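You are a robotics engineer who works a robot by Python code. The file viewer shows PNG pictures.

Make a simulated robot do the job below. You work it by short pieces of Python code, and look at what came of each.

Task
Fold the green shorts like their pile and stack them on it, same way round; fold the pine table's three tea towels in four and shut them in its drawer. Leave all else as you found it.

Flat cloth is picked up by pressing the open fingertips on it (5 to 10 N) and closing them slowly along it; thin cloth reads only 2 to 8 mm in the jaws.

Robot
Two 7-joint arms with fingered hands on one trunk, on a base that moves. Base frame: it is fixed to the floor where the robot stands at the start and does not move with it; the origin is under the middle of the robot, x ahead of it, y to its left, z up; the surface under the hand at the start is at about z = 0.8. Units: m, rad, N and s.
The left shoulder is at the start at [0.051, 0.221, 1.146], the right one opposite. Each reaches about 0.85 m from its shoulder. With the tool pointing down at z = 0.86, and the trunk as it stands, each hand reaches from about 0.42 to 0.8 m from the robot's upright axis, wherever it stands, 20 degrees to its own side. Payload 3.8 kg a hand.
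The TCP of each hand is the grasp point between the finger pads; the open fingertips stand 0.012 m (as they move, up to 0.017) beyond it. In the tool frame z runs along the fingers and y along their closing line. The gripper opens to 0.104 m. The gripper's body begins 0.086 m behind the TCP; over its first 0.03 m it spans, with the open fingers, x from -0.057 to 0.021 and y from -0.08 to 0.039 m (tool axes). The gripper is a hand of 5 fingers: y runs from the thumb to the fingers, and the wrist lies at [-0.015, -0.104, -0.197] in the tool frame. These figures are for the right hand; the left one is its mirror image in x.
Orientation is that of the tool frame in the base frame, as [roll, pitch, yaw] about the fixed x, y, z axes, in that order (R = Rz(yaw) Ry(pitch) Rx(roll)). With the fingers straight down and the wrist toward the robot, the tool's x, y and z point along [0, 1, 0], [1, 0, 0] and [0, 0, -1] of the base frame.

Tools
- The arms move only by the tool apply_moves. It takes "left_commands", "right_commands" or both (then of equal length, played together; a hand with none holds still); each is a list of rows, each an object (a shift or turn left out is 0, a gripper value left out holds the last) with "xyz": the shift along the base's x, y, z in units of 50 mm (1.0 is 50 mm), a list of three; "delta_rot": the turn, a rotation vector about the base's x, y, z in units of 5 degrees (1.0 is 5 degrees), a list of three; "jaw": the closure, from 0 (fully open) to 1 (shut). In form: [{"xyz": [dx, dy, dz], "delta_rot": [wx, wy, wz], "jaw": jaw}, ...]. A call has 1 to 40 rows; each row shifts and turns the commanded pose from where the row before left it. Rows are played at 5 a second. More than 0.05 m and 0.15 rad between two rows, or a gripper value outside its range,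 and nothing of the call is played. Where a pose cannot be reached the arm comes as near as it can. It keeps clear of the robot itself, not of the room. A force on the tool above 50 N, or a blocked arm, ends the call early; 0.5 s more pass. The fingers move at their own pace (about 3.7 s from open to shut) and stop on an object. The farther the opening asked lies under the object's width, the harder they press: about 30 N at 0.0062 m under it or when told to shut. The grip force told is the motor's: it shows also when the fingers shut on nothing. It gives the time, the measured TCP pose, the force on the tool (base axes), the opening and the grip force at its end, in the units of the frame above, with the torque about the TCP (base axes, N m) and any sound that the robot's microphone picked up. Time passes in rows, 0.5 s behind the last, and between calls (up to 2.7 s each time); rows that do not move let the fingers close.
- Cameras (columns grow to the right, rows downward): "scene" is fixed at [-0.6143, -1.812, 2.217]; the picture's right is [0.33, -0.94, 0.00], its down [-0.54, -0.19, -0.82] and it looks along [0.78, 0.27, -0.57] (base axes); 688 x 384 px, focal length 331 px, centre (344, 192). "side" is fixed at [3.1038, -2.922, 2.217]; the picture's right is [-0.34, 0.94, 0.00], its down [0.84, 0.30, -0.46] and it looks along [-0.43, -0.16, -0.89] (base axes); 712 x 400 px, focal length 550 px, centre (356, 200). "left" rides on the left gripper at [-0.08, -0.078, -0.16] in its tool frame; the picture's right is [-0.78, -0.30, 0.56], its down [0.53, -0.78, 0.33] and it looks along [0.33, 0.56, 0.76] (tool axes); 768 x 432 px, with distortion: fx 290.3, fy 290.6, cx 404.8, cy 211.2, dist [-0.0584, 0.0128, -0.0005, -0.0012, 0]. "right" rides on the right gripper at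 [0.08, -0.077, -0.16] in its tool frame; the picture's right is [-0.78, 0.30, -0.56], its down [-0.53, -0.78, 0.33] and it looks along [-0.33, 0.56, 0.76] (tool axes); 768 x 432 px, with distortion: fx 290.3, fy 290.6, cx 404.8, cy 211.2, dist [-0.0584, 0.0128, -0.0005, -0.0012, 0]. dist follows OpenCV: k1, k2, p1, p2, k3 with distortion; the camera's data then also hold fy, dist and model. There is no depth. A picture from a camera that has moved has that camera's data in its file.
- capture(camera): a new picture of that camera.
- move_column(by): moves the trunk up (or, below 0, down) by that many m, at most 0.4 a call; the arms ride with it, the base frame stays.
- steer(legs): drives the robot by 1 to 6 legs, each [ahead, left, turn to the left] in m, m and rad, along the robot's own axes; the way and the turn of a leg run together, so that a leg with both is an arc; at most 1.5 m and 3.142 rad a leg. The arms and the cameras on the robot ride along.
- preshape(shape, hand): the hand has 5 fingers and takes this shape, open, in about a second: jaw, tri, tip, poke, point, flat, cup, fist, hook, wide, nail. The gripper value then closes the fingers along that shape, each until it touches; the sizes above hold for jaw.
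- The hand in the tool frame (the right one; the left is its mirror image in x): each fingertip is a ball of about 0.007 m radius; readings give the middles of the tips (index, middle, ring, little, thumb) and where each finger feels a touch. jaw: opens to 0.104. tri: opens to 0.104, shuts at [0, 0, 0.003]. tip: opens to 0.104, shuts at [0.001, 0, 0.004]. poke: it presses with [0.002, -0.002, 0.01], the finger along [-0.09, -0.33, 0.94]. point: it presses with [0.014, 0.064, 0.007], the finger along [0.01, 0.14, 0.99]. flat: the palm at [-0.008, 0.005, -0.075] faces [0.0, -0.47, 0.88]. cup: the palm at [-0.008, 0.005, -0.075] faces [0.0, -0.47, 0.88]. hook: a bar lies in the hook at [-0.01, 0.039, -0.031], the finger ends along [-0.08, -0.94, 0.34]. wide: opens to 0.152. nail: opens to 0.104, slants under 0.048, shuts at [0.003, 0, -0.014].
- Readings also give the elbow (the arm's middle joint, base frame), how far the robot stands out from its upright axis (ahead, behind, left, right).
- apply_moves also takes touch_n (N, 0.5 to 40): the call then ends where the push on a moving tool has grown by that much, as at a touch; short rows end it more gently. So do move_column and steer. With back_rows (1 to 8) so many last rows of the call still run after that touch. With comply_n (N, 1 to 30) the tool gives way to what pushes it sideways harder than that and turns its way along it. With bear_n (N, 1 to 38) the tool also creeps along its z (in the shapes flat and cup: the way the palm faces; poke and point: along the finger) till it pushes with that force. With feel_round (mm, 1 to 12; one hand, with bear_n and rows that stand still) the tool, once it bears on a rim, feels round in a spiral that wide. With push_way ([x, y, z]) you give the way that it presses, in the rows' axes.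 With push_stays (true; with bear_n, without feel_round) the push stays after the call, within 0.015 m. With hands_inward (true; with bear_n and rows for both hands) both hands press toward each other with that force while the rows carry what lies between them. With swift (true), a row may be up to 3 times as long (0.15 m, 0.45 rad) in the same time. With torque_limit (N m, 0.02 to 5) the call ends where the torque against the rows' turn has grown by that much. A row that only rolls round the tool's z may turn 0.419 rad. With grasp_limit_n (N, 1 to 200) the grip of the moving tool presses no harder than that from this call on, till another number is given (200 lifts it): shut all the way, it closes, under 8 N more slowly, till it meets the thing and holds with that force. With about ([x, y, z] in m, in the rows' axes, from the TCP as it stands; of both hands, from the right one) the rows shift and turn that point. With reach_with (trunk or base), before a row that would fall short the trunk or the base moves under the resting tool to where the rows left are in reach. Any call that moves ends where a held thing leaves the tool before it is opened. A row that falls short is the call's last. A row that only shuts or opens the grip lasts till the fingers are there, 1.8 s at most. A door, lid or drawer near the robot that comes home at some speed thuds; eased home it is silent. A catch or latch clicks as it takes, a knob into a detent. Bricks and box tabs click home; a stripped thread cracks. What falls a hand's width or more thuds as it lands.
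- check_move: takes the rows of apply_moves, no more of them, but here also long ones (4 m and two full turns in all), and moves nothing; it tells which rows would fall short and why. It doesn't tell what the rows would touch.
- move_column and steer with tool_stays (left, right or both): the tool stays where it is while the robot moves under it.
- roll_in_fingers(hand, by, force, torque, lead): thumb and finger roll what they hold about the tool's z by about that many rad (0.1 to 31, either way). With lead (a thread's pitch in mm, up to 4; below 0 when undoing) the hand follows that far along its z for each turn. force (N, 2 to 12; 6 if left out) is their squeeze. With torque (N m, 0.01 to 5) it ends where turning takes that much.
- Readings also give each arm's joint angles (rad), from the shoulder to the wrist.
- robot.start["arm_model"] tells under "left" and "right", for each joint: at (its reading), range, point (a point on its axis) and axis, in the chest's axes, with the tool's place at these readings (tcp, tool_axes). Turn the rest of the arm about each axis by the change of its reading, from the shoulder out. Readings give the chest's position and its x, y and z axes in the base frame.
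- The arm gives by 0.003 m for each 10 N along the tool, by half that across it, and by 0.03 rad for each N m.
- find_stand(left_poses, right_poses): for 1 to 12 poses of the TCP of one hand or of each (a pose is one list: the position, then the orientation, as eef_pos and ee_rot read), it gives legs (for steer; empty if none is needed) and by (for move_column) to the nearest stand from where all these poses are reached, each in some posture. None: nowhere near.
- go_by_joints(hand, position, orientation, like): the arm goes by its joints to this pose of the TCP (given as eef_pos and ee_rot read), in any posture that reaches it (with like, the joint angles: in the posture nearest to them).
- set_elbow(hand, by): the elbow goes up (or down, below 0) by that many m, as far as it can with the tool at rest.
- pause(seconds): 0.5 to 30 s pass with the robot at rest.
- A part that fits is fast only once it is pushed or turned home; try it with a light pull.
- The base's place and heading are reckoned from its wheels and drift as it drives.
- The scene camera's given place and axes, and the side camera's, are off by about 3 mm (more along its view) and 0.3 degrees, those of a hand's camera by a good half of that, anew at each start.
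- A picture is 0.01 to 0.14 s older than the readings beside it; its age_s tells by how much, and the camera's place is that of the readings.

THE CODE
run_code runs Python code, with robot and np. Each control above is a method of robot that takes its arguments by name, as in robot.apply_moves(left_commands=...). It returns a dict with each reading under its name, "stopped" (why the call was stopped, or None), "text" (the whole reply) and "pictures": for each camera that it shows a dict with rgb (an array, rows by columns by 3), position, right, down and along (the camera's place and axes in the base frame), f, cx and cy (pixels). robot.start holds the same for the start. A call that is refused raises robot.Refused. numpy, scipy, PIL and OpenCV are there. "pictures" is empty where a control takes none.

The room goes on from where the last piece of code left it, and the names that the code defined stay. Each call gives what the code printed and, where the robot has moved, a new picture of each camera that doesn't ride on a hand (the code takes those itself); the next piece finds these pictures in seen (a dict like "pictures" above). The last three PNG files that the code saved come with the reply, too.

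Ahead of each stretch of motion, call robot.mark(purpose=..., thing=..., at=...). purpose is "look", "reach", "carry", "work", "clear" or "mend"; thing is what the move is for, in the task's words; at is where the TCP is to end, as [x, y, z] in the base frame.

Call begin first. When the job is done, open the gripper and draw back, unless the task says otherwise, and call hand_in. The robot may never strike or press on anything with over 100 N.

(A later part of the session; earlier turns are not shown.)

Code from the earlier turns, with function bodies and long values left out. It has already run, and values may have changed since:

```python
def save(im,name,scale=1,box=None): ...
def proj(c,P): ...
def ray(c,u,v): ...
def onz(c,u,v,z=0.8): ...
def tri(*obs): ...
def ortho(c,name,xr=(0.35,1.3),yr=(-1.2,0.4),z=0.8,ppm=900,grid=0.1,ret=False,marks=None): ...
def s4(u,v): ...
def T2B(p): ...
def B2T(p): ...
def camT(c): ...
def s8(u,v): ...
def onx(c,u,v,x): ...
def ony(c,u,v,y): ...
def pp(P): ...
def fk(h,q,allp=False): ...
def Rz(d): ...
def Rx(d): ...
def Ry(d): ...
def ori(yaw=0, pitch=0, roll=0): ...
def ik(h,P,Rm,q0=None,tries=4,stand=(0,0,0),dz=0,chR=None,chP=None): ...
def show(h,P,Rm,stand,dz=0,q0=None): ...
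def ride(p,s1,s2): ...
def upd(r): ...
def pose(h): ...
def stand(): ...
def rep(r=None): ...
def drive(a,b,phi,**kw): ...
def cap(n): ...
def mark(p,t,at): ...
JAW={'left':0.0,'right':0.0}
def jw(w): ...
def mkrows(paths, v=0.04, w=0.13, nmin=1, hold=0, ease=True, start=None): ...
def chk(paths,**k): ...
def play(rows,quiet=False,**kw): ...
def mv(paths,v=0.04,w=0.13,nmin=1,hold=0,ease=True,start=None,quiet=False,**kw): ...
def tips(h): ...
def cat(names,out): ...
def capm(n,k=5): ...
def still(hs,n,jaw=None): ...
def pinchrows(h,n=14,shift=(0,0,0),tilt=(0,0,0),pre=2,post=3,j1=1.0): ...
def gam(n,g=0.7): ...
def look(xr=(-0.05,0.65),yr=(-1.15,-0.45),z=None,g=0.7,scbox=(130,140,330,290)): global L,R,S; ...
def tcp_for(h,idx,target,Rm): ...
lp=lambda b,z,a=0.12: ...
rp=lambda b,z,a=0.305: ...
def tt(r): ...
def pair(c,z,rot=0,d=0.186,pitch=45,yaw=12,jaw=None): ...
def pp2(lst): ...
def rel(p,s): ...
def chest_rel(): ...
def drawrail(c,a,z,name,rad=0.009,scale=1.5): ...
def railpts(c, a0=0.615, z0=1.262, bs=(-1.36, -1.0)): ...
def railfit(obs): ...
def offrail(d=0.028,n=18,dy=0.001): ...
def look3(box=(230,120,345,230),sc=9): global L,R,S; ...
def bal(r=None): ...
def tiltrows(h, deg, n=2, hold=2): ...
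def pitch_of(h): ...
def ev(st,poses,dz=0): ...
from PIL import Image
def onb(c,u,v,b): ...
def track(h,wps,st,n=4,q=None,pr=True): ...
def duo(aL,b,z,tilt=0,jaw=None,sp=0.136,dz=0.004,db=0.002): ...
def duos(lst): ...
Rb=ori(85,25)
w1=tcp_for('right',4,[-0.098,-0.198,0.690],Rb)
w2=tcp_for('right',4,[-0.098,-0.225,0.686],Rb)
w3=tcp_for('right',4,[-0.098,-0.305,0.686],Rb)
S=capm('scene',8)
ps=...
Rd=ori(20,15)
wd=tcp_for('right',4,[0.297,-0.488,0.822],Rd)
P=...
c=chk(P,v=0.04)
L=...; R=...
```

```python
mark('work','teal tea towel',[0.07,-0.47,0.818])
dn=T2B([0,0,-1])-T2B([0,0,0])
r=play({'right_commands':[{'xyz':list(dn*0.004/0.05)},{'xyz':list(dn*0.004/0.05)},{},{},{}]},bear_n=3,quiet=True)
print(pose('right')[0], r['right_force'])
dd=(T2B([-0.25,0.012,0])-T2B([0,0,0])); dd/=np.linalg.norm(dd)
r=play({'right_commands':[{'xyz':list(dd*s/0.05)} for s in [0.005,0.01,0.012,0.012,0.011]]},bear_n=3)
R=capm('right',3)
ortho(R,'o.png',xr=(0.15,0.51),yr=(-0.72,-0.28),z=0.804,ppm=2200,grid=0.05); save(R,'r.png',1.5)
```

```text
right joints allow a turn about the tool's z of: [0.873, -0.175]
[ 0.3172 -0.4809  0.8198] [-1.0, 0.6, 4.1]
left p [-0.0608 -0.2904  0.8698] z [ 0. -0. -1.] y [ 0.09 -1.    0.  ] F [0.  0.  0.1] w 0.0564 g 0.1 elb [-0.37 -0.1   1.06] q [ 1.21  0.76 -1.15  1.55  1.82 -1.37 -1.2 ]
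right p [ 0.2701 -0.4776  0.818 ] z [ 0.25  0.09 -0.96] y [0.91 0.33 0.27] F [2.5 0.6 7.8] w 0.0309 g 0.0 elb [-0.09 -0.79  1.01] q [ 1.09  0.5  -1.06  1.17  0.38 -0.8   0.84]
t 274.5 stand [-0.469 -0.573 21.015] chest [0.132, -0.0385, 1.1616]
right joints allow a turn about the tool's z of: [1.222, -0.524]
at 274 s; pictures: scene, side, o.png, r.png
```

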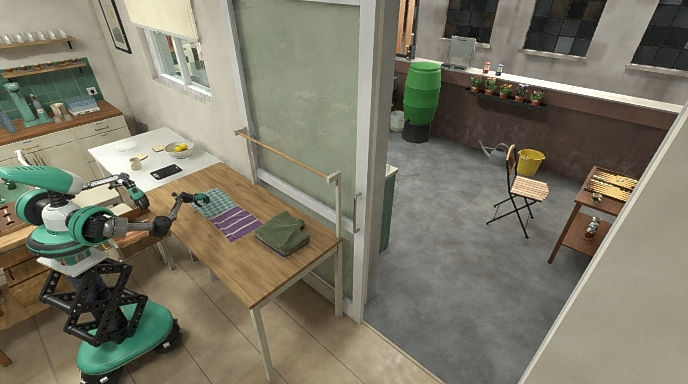

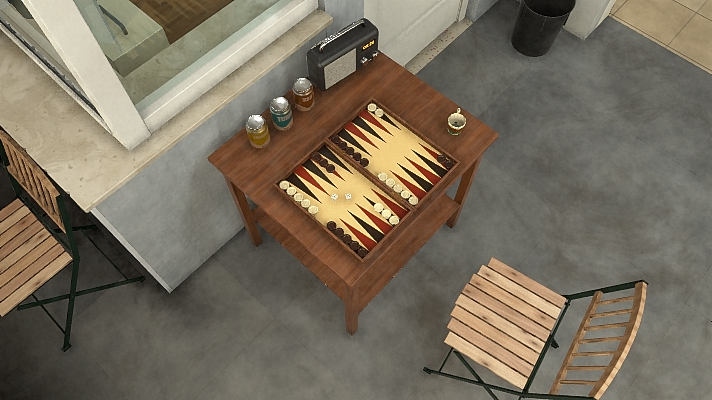

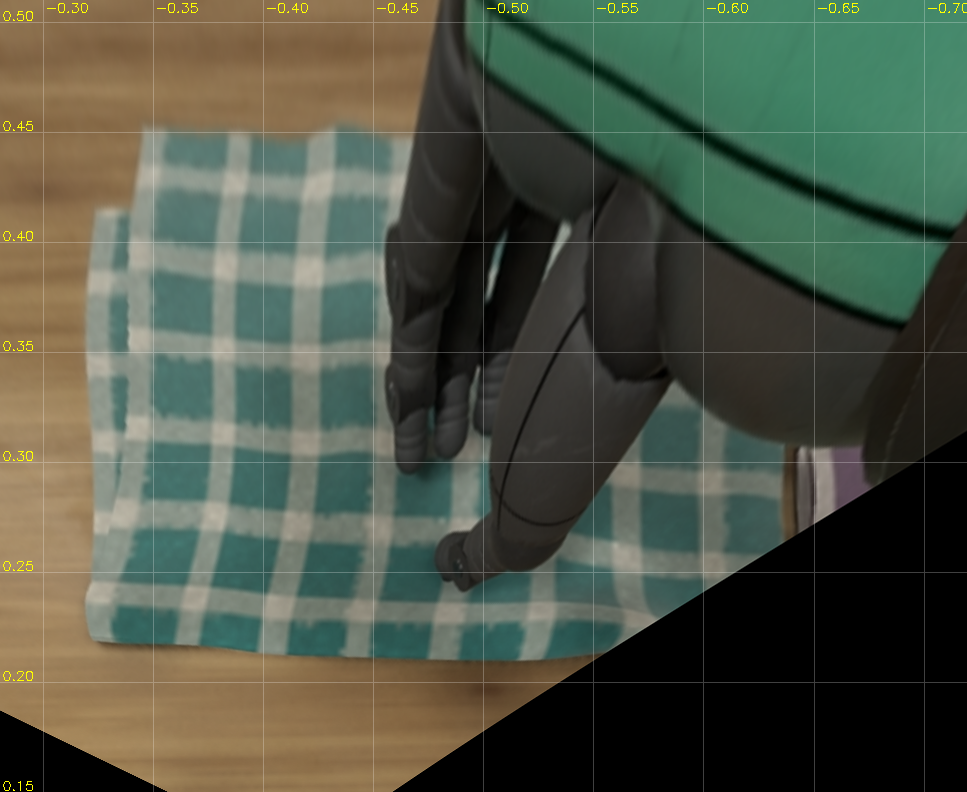

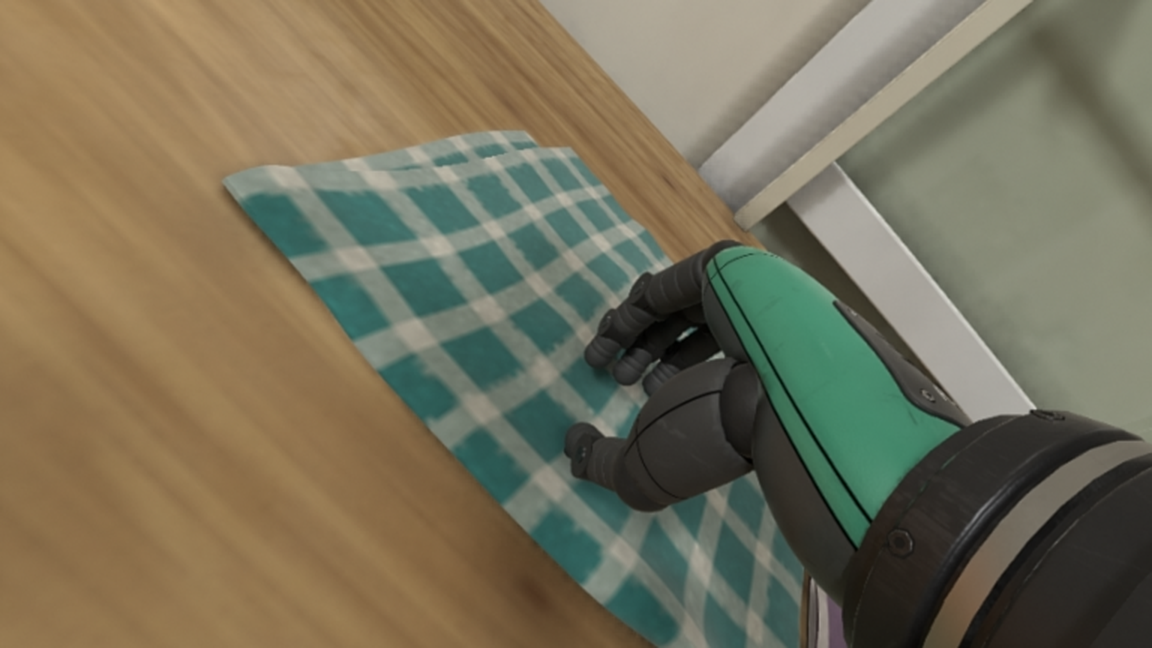

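```python
dd=(T2B([-0.2,0.004,0])-T2B([0,0,0])); dd/=np.linalg.norm(dd)
steps=[0.008,0.014]+[0.018]*9+[0.011,0.005]; print(sum(steps))
rows=[{'xyz':list(dd*s/0.05)} for s in steps]
c=robot.check_move(right_commands=rows); print(c['text'].split('\n')[0])
if 'every row is in reach' in c['text']:
    r=play({'right_commands':rows},bear_n=3)
R=capm('right',3); S=capm('scene',5)
ortho(R,'or.png',xr=(-0.05,0.3),yr=(-0.68,-0.28),z=0.804,ppm=1800,grid=0.05); ortho(S,'os.png',xr=(-0.05,0.3),yr=(-0.68,-0.28),z=0.804,ppm=1800,grid=0.05)
cat(['or.png','os.png'],'o.png'); save(R,'r.png',1.5); Image.open('o.png').save('o2.png')
```

```text
0.19999999999999998
every row is in reach
left p [-0.061  -0.2904  0.87  ] z [ 0. -0. -1.] y [ 0.09 -1.    0.  ] F [-0.2 -0.1  0.3] w 0.0564 g 0.1 elb [-0.37 -0.1   1.06] q [ 1.21  0.76 -1.15  1.55  1.82 -1.37 -1.2 ]
right p [ 0.0729 -0.4729  0.8197] z [ 0.25  0.1  -0.96] y [0.91 0.33 0.27] F [ 4.4  0.9 14.7] w 0.0326 g 0.0 elb [-0.14 -0.86  0.97] q [ 0.75  0.69 -1.04  1.96  0.06 -1.24  1.17]
t 277.4 stand [-0.469 -0.572 21.015] chest [0.1318, -0.0384, 1.1616]
right joints allow a turn about the tool's z of: [1.745, -4.014]
at 277 s; pictures: scene, side, o.png, r.png, o2.png
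```

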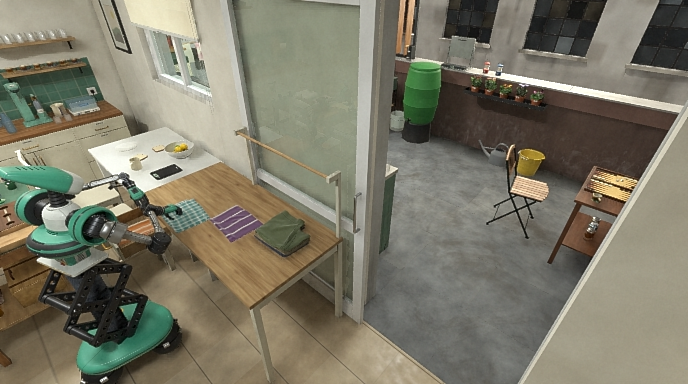

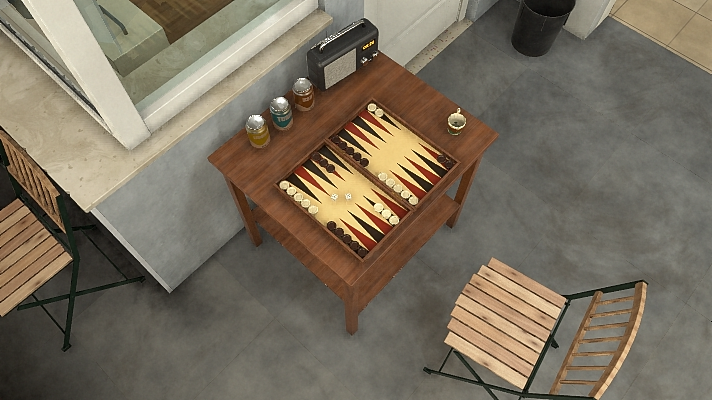

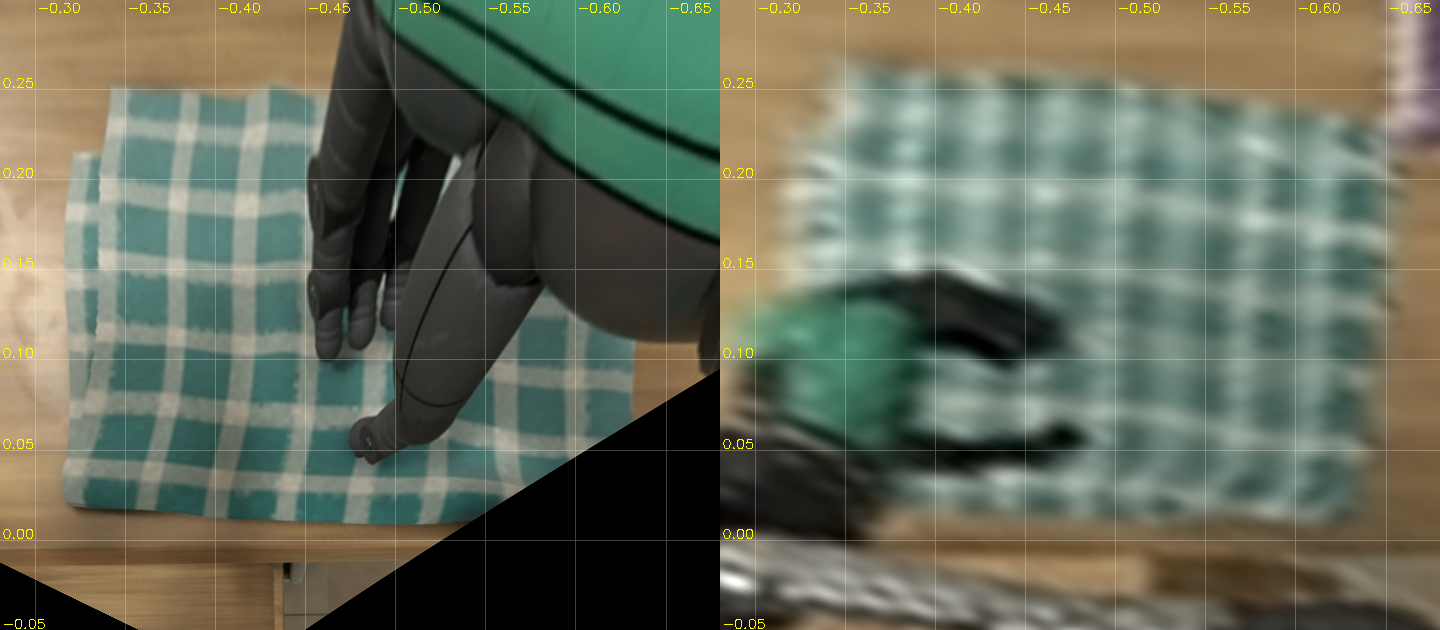

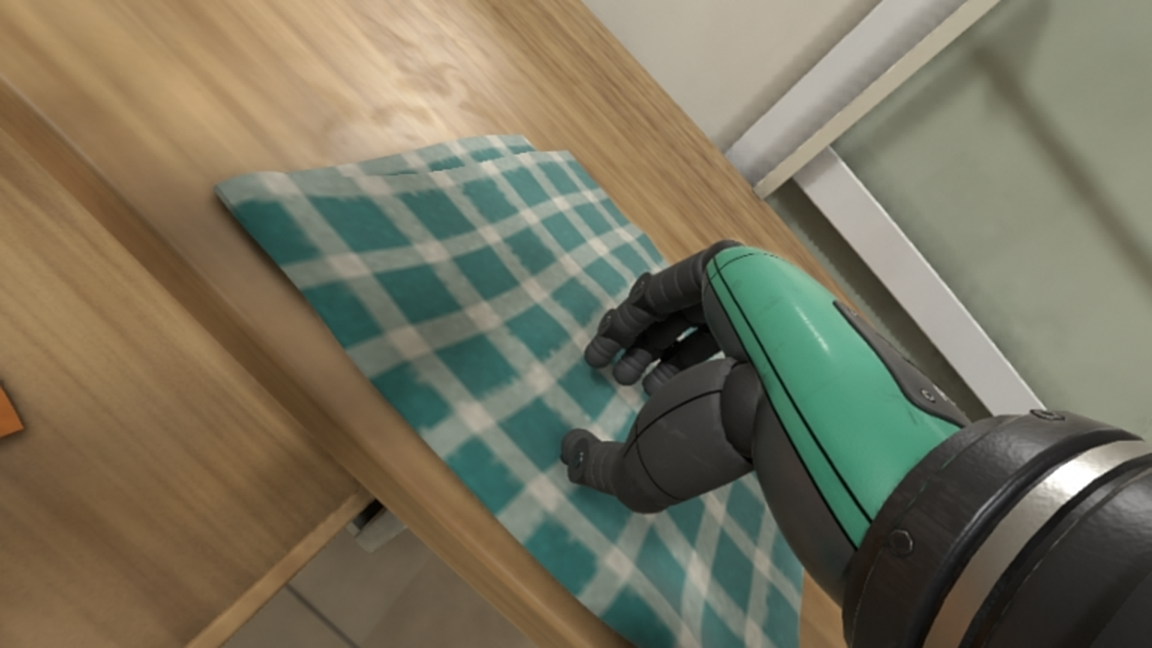

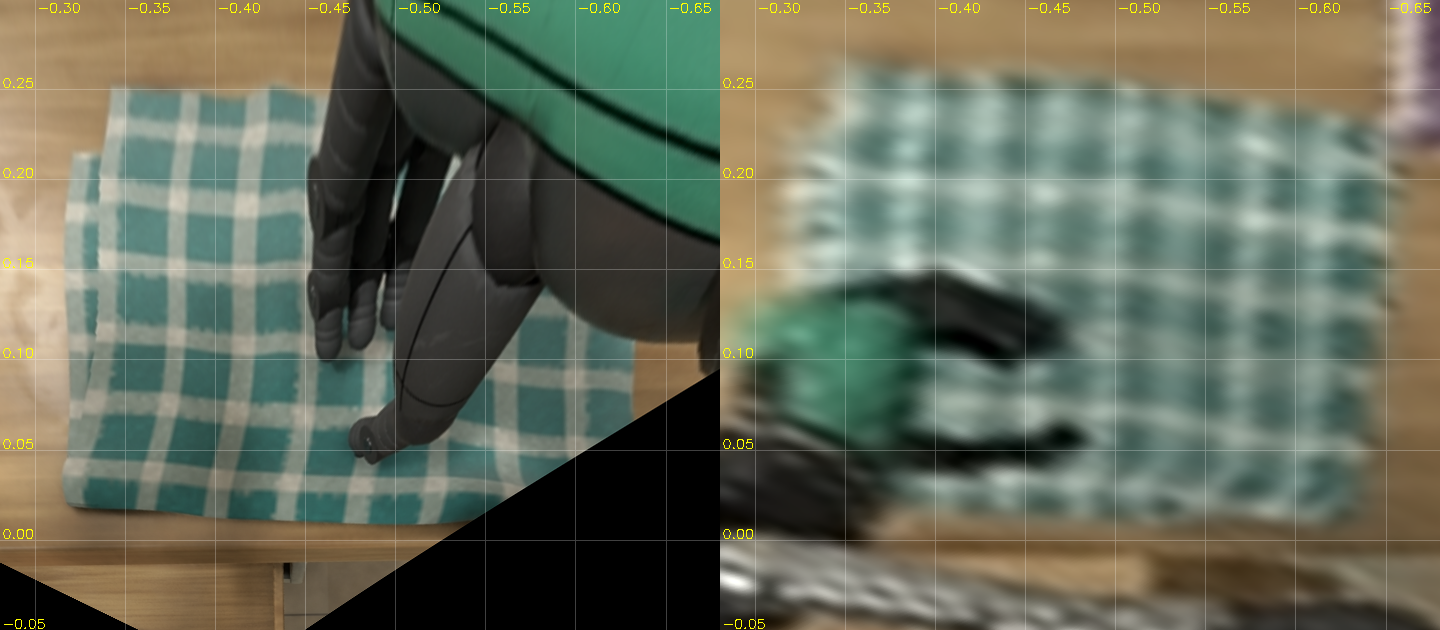

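```python
pr=pose('right')[0]
P={'right':[(pr+np.array([0.0,0,0.028]),None,None),([0.17,-0.484,0.86],ori(70,3),jw(0.058)),([0.186,-0.484,0.85],ori(85,0.4),None),([0.186,-0.484,0.8255],ori(85,0.4),None)],
   'left':[([-0.058,-0.295,0.87],ori(-85,0),None),([0.0,-0.40,0.865],ori(-85,0),jw(0.058)),([0.05,-0.478,0.846],ori(-85,0.5),None),([0.05,-0.478,0.817],ori(-85,0.5),None)]}
c=chk(P,v=0.03)
if 'every row is in reach' in c['text']:
    mark('reach','teal tea towel',[0.118,-0.481,0.812]); r=mv(P,v=0.03)
    r=play(still(['left','right'],5),bear_n=7,quiet=True); bal(r); print(pitch_of('left'),pitch_of('right'),pose('left')[0],pose('right')[0])
L=capm('left',2); R=capm('right',2)
ortho(L,'ol.png',xr=(-0.05,0.3),yr=(-0.68,-0.28),z=0.802,ppm=1800,grid=0.05); ortho(R,'or.png',xr=(-0.05,0.3),yr=(-0.68,-0.28),z=0.805,ppm=1800,grid=0.05)
cat(['ol.png','or.png'],'o.png'); save(L,'l.png',1.5); save(R,'r.png',1.5); Image.open('o.png').save('o2.png')
```

```text
13 rows; every row is in reach
left fingertips at the last pose, as now bent (base frame): [[0.62, -0.188, 0.813], [0.636, -0.194, 0.813], [0.651, -0.199, 0.816], [0.664, -0.206, 0.829], [0.648, -0.121, 0.813]]
right fingertips at the last pose, as now bent (base frame): [[0.761, -0.192, 0.813], [0.775, -0.201, 0.814], [0.79, -0.207, 0.817], [0.805, -0.213, 0.829], [0.744, -0.235, 0.813]]
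left p [ 0.0507 -0.4781  0.8166] z [-0.   -0.01 -1.  ] y [ 0.09 -1.    0.01] F [-0.3 -0.1  0.2] w 0.0564 g 0.1 elb [-0.25 -0.25  1.04] q [ 1.28  0.09 -1.28  0.96  1.68 -1.21 -1.16]
right p [ 0.1833 -0.4849  0.8163] z [ 0.  0. -1.] y [0.09 1.   0.  ] F [-0.   0.5  0.1] w 0.0575 g 0.1 elb [-0.07 -0.79  1.04] q [ 1.19  0.51 -1.03  0.98  1.55 -1.09 -0.89]
t 280.5 stand [-0.469 -0.572 21.015] chest [0.133, -0.0388, 1.162]
left joints allow a turn about the tool's z of: [0.349, -2.967]|right joints allow a turn about the tool's z of: [1.745, -0.349]
left joints allow a turn about the tool's z of: [0.349, -2.967]|right joints allow a turn about the tool's z of: [1.745, -0.349]
left F tool [ 0.3 -0.  -7.4] T tool [ 0.26  0.01 -0.01] centre of pressure y -0.035 x 0.001 z 0.809
right F tool [-1.3  0.3 -8.4] T tool [ 0.04 -0.06 -0.01] centre of pressure y -0.005 x -0.005 z 0.8136
0.4923218008436115 0.32042759625559253 [ 0.0507 -0.479   0.809 ] [ 0.1833 -0.4843  0.8136]
at 282 s; pictures: scene, side, l.png, r.png, o2.png
```

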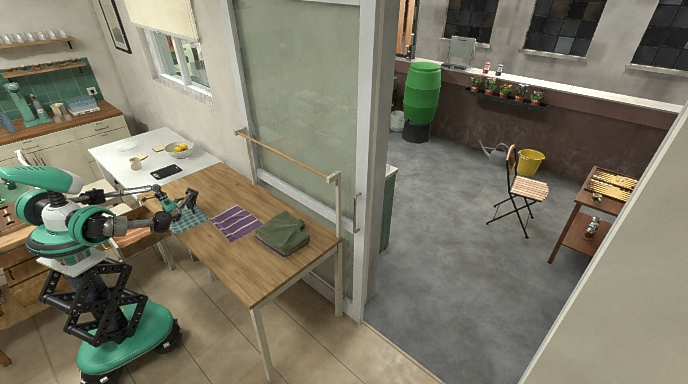

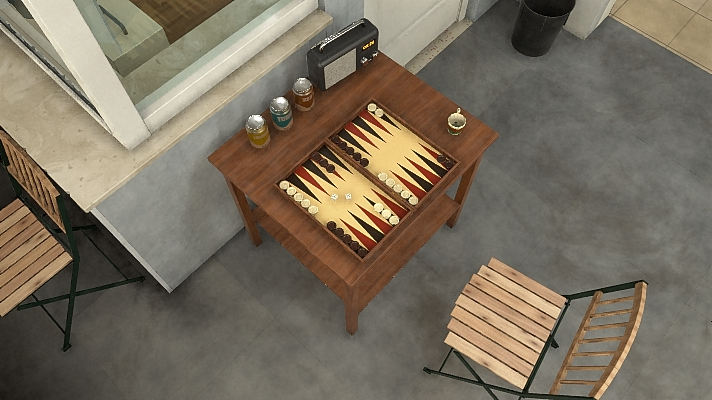

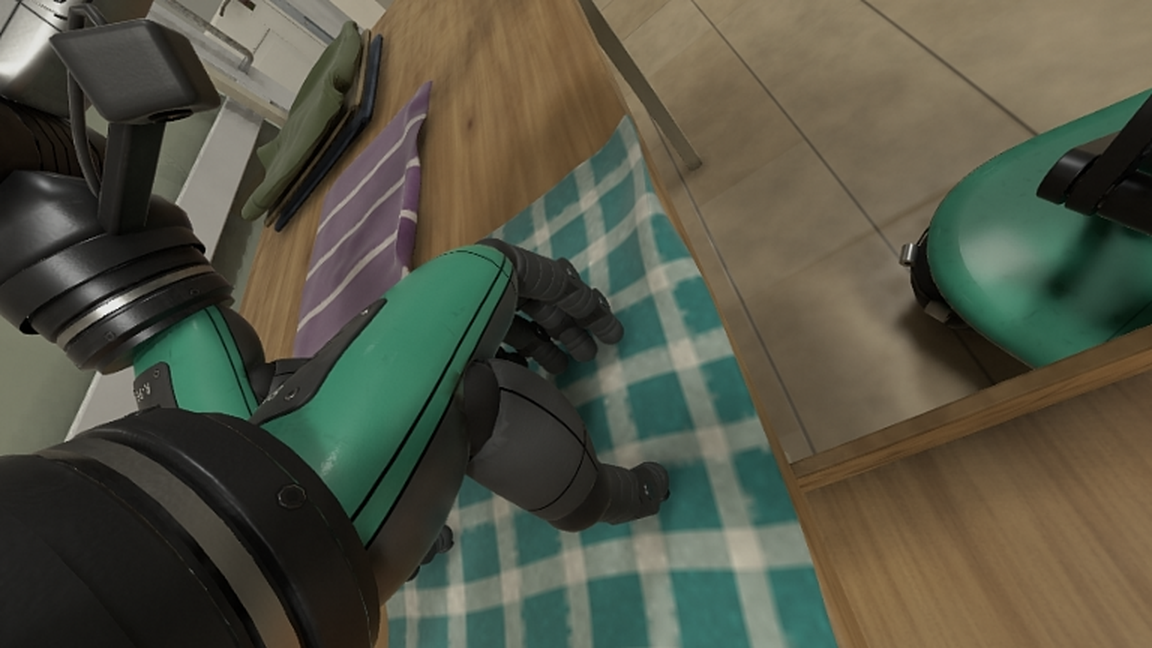

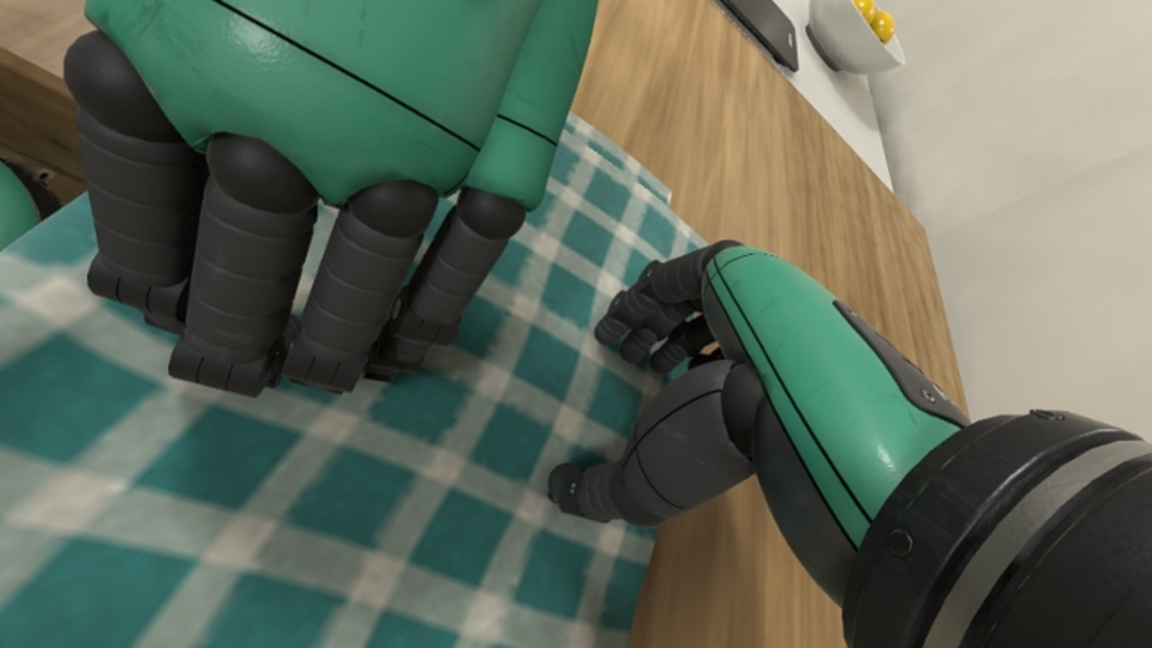

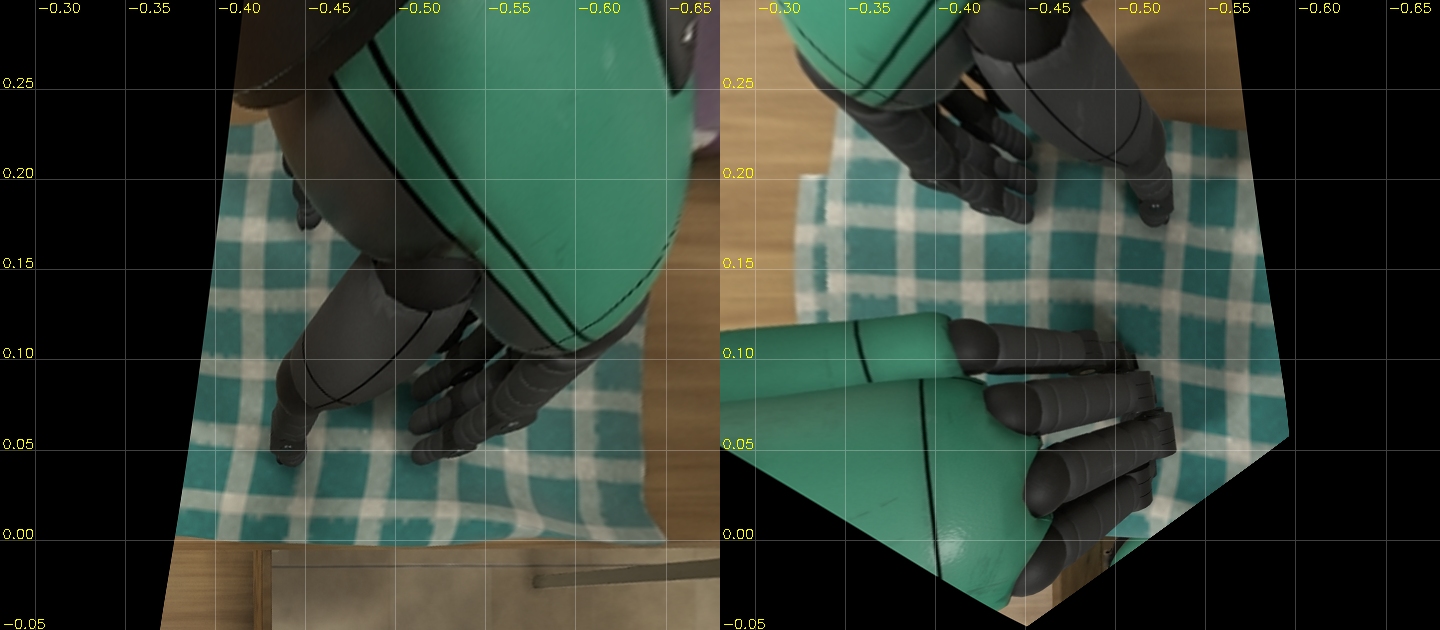

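```python
mark('work','teal tea towel',[0.118,-0.481,0.812])
r=play({'left_commands':tiltrows('left',0.8),'right_commands':tiltrows('right',0.05)},bear_n=7,quiet=True)
bal(r); print(pitch_of('left'),pitch_of('right'))
```

```text
left joints allow a turn about the tool's z of: [0.349, -2.967]|right joints allow a turn about the tool's z of: [1.745, -0.349]
left F tool [ 0.6 -0.8 -6.5] T tool [-0.01  0.03  0.01] centre of pressure y 0.003 x 0.004 z 0.8089
right F tool [-0.1  1.9 -8.3] T tool [ 0.03  0.08 -0.03] centre of pressure y -0.006 x 0.009 z 0.8135
0.20584347625827287 0.4923205700076888
at 283 s; pictures: scene, side
```

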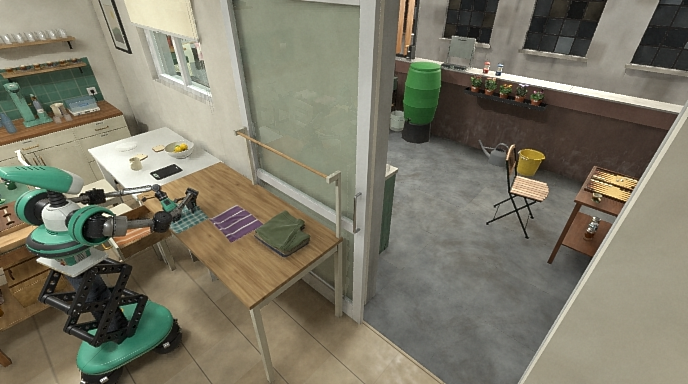

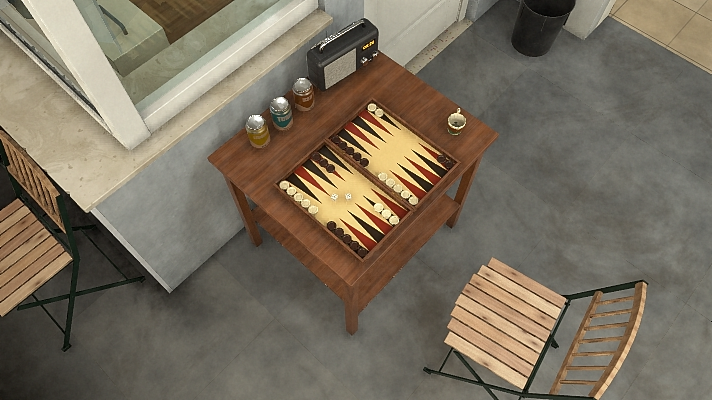

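```python
rows=[{'jaw':1.0} for _ in range(12)]
r=play({'left_commands':rows,'right_commands':rows},bear_n=7,grasp_limit_n=22)
JAW['left']=JAW['right']=1.0
print(r['stopped'],r.get('left_touch'),r.get('right_touch'))
L=capm('left',2); R=capm('right',2)
ortho(L,'ol.png',xr=(-0.05,0.3),yr=(-0.68,-0.28),z=0.802,ppm=1800,grid=0.05); ortho(R,'or.png',xr=(-0.05,0.3),yr=(-0.68,-0.28),z=0.805,ppm=1800,grid=0.05)
cat(['ol.png','or.png'],'o.png'); save(L,'l.png',1.5); save(R,'r.png',1.5); Image.open('o.png').save('o2.png')
```

```text
left p [ 0.0504 -0.4789  0.81  ] z [ 0. -0. -1.] y [ 0.09 -1.    0.  ] F [0.7 0.3 7. ] w 0.0 g 22.4 elb [-0.25 -0.26  1.04] q [ 1.27  0.08 -1.28  0.94  1.67 -1.21 -1.17]
right p [ 0.1824 -0.484   0.8135] z [ 0.    0.01 -1.  ] y [0.09 1.   0.01] F [-1.5  1.2  7. ] w 0.0075 g 22.3 elb [-0.08 -0.79  1.04] q [ 1.19  0.5  -1.03  0.96  1.55 -1.08 -0.9 ]
t 288.4 stand [-0.469 -0.572 21.015] chest [0.131, -0.0382, 1.1618]
left joints allow a turn about the tool's z of: [0.349, -2.967]|right joints allow a turn about the tool's z of: [1.745, -0.349]
None None None
at 288 s; pictures: scene, side, l.png, r.png, o2.png
```

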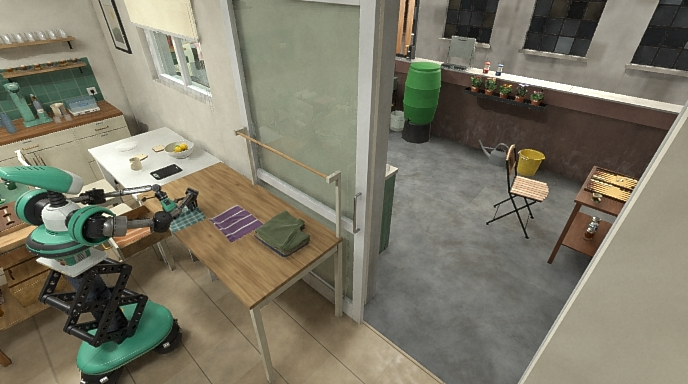

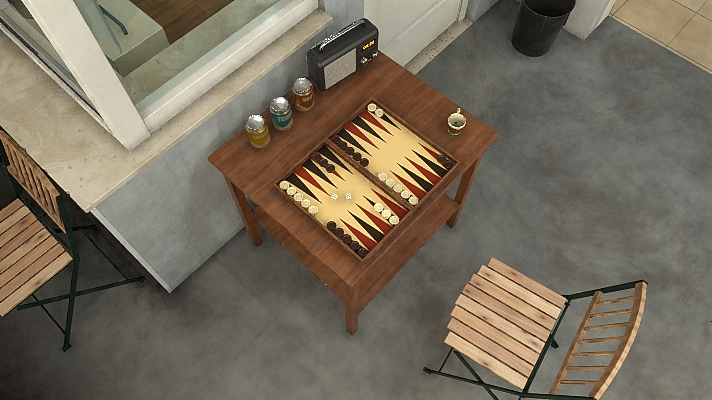

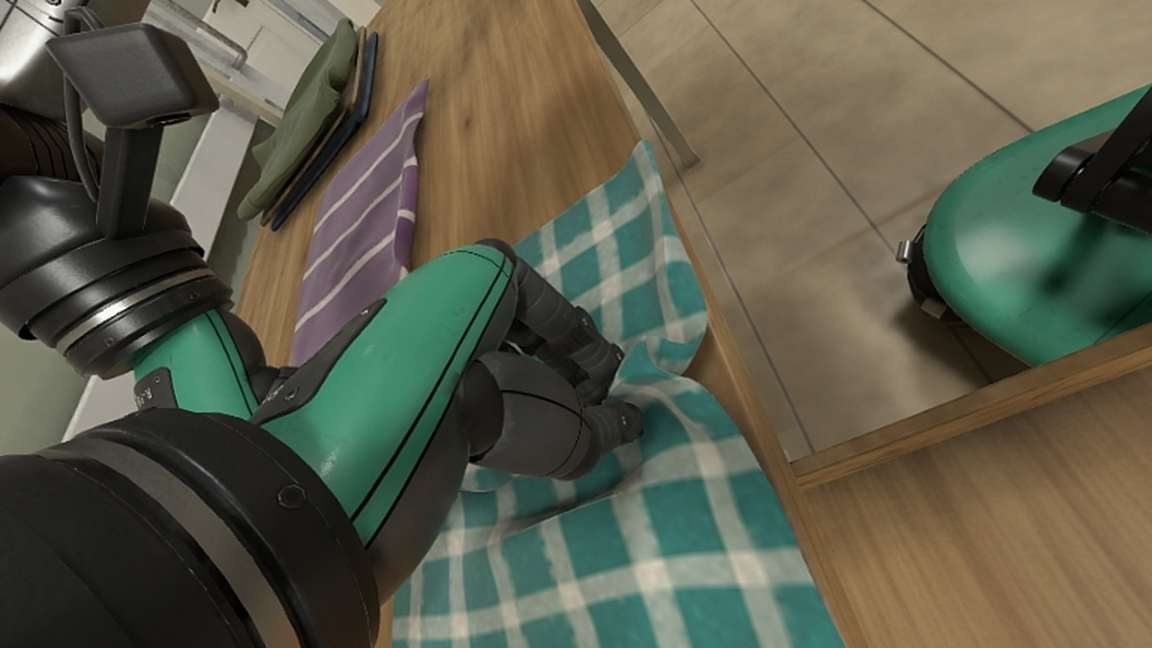

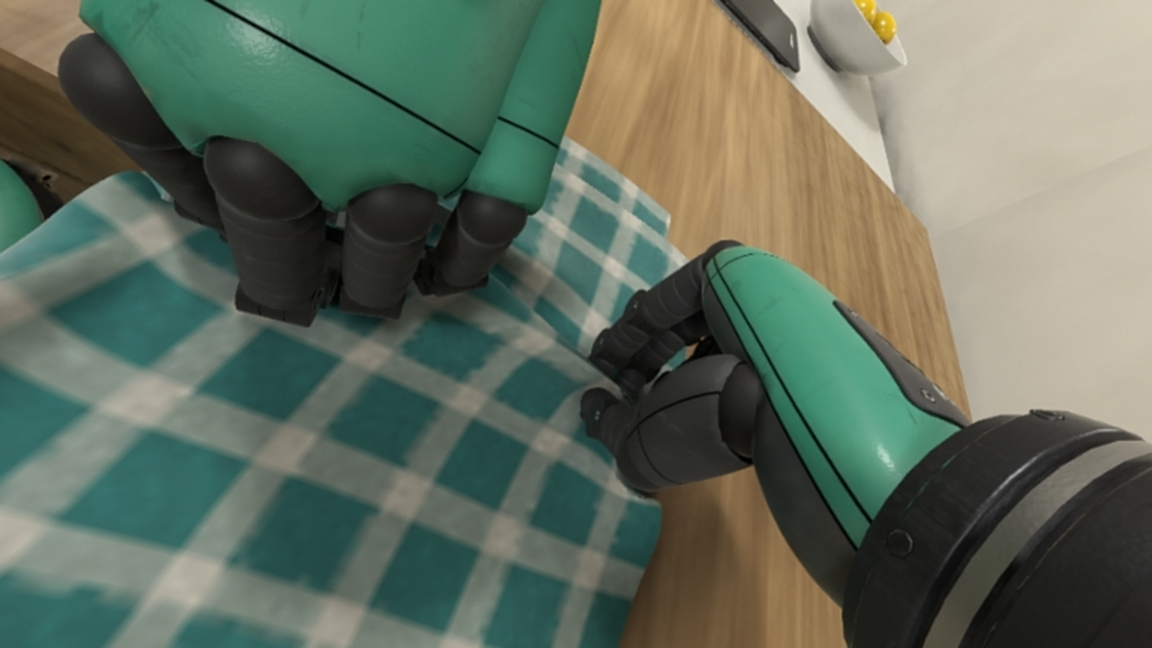

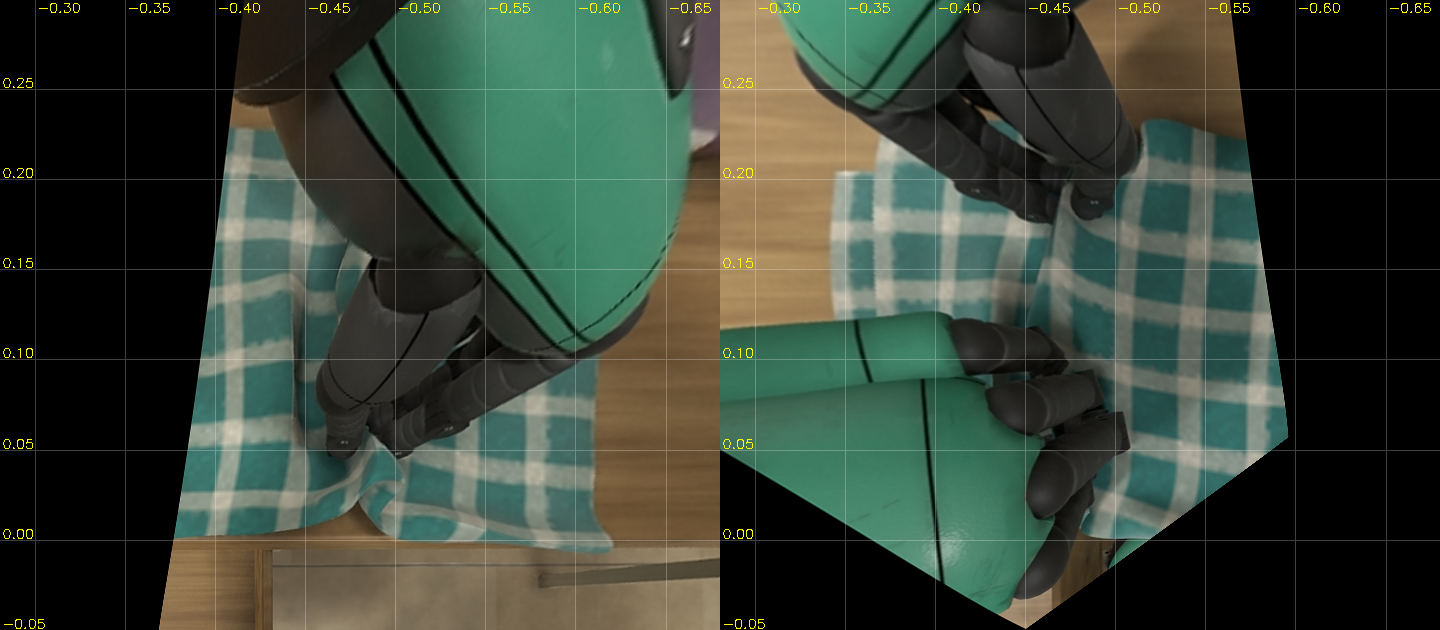

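```python
mark('work','teal tea towel',[0.116,-0.481,0.875])
r=mv({'left':[([0.050,-0.479,0.872],ori(-85,0),None)],'right':[([0.1824,-0.484,0.876],ori(85,0),None)]},v=0.015)
L=capm('left',2); R=capm('right',2); save(L,'l.png',1.5); save(R,'r.png',1.5)
S=capm('scene',4); save(S,'s.png',14,(150,180,230,245))
```

```text
left p [ 0.0505 -0.4781  0.8673] z [-0.  0. -1.] y [ 0.09 -1.   -0.  ] F [ 0.8 -0.2  0. ] w 0.0 g 21.7 elb [-0.25 -0.24  1.06] q [ 1.34  0.12 -1.24  1.05  1.67 -1.28 -1.06]
right p [ 0.1828 -0.485   0.8711] z [ 0. -0. -1.] y [ 0.08  1.   -0.  ] F [-0.9  0.5 -0.5] w 0.0075 g 21.6 elb [-0.07 -0.8   1.06] q [ 1.25  0.55 -1.    1.06  1.53 -1.18 -0.81]
t 290.0 stand [-0.469 -0.572 21.015] chest [0.1327, -0.0389, 1.1618]
left joints allow a turn about the tool's z of: [0.524, -3.142]|right joints allow a turn about the tool's z of: [1.745, -0.524]
at 290 s; pictures: scene, side, l.png, r.png, s.png
```

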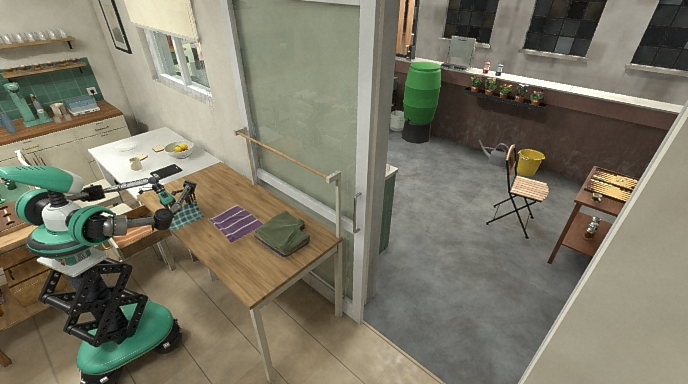

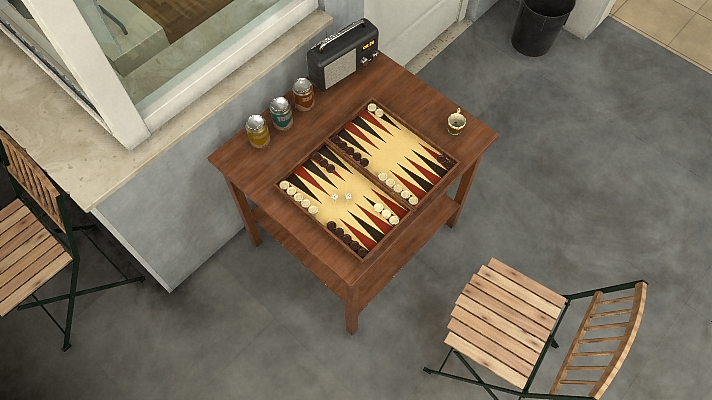

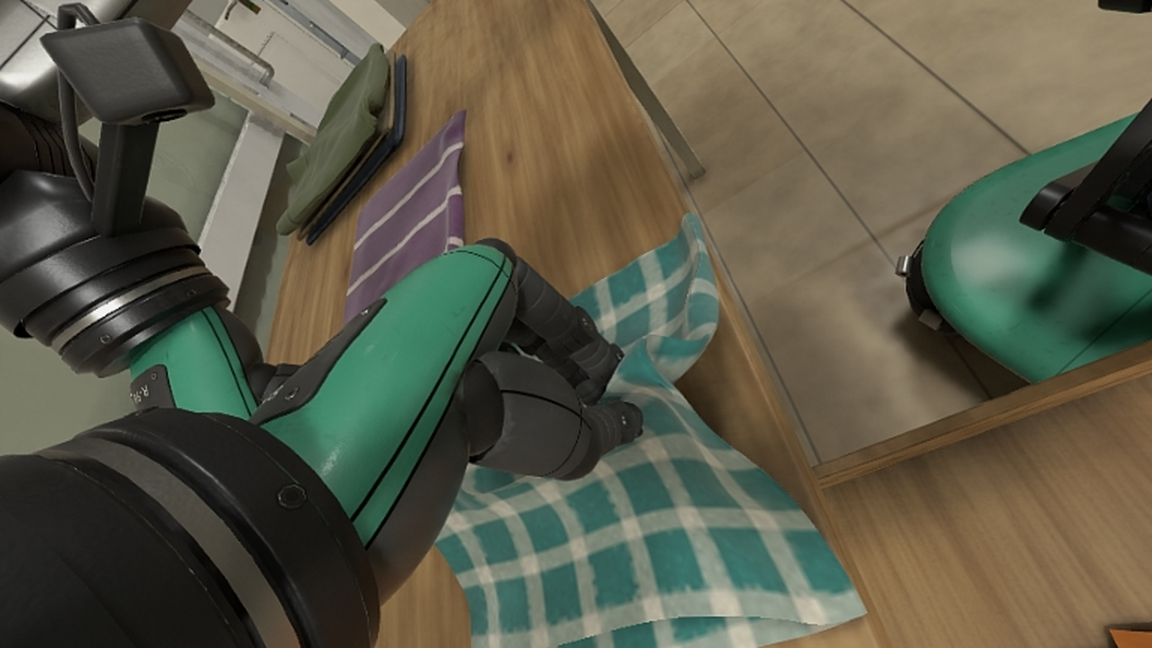

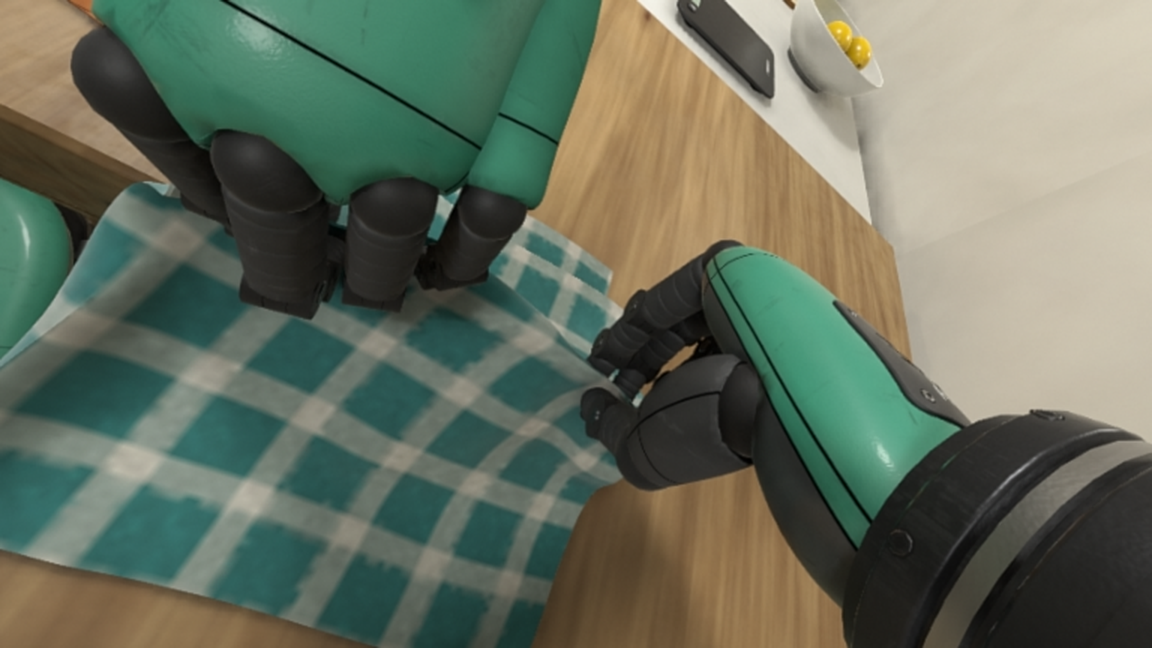

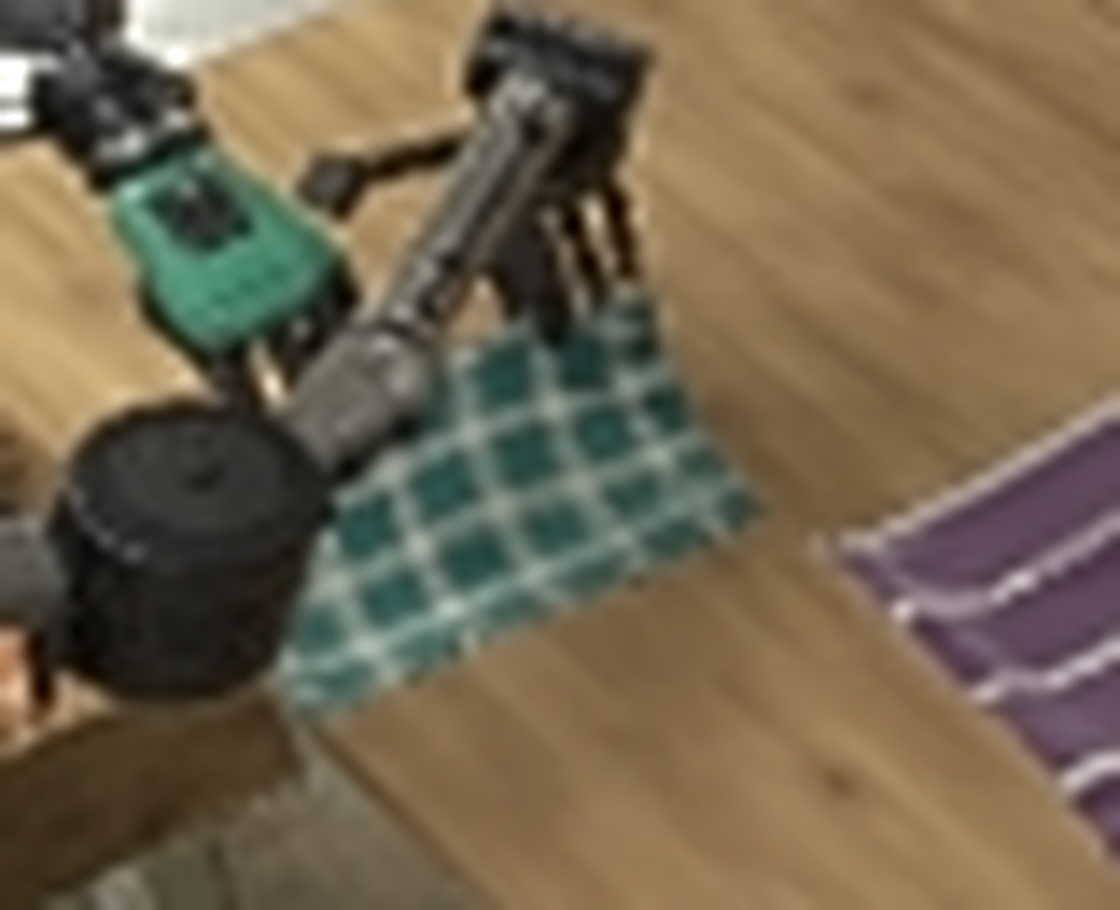

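```python
AL=-0.22
def d2(a,b,z,t=0): return duo(a,b,z,t,sp=0.132,db=-0.006)
Pin=duos([d2(0.04,-0.48,0.935),d2(0.01,-0.487,0.968),d2(-0.197,-0.54,0.965),d2(AL,-0.55,0.92),d2(AL,-0.55,0.805)])
c=chk(Pin,v=0.03)
if 'every row is in reach' in c['text']:
    mark('carry','teal tea towel',[-0.155,-0.26,0.705])
    r=mv(Pin,v=0.03)
L=capm('left',2); R=capm('right',2); save(L,'l.png',1.5); save(R,'r.png',1.5)
S=capm('scene',4); save(S,'s.png',9,(80,170,200,290))
```

```text
18 rows; every row is in reach
left fingertips at the last pose, as now bent (base frame): [[0.353, -0.12, 0.8], [0.368, -0.123, 0.8], [0.385, -0.125, 0.804], [0.4, -0.13, 0.817], [0.364, -0.107, 0.802]]
right fingertips at the last pose, as now bent (base frame): [[0.479, -0.161, 0.805], [0.494, -0.17, 0.805], [0.505, -0.182, 0.808], [0.519, -0.188, 0.821], [0.477, -0.176, 0.81]]
left p [-0.2204 -0.5501  0.8053] z [ 0. -0. -1.] y [ 0.09 -1.    0.  ] F [ 0.4 -0.2  0. ] w 0.0 g 21.9 elb [-0.35 -0.15  1.01] q [ 1.09  0.58 -1.55  2.18  1.17 -0.98 -0.32]
right p [-0.0883 -0.5557  0.8081] z [-0.  0. -1.] y [0.08 1.   0.  ] F [-0.1  0.6 -0.6] w 0.0075 g 22.4 elb [-0.17 -0.97  1.06] q [ 0.78  1.2  -1.12  2.27  1.15 -0.8  -0.13]
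t 294.2 stand [-0.469 -0.572 21.015] chest [0.1324, -0.0389, 1.1619]
left joints allow a turn about the tool's z of: [1.745, -1.396]|right joints allow a turn about the tool's z of: [1.745, -3.316]
at 295 s; pictures: scene, side, l.png, r.png, s.png
```

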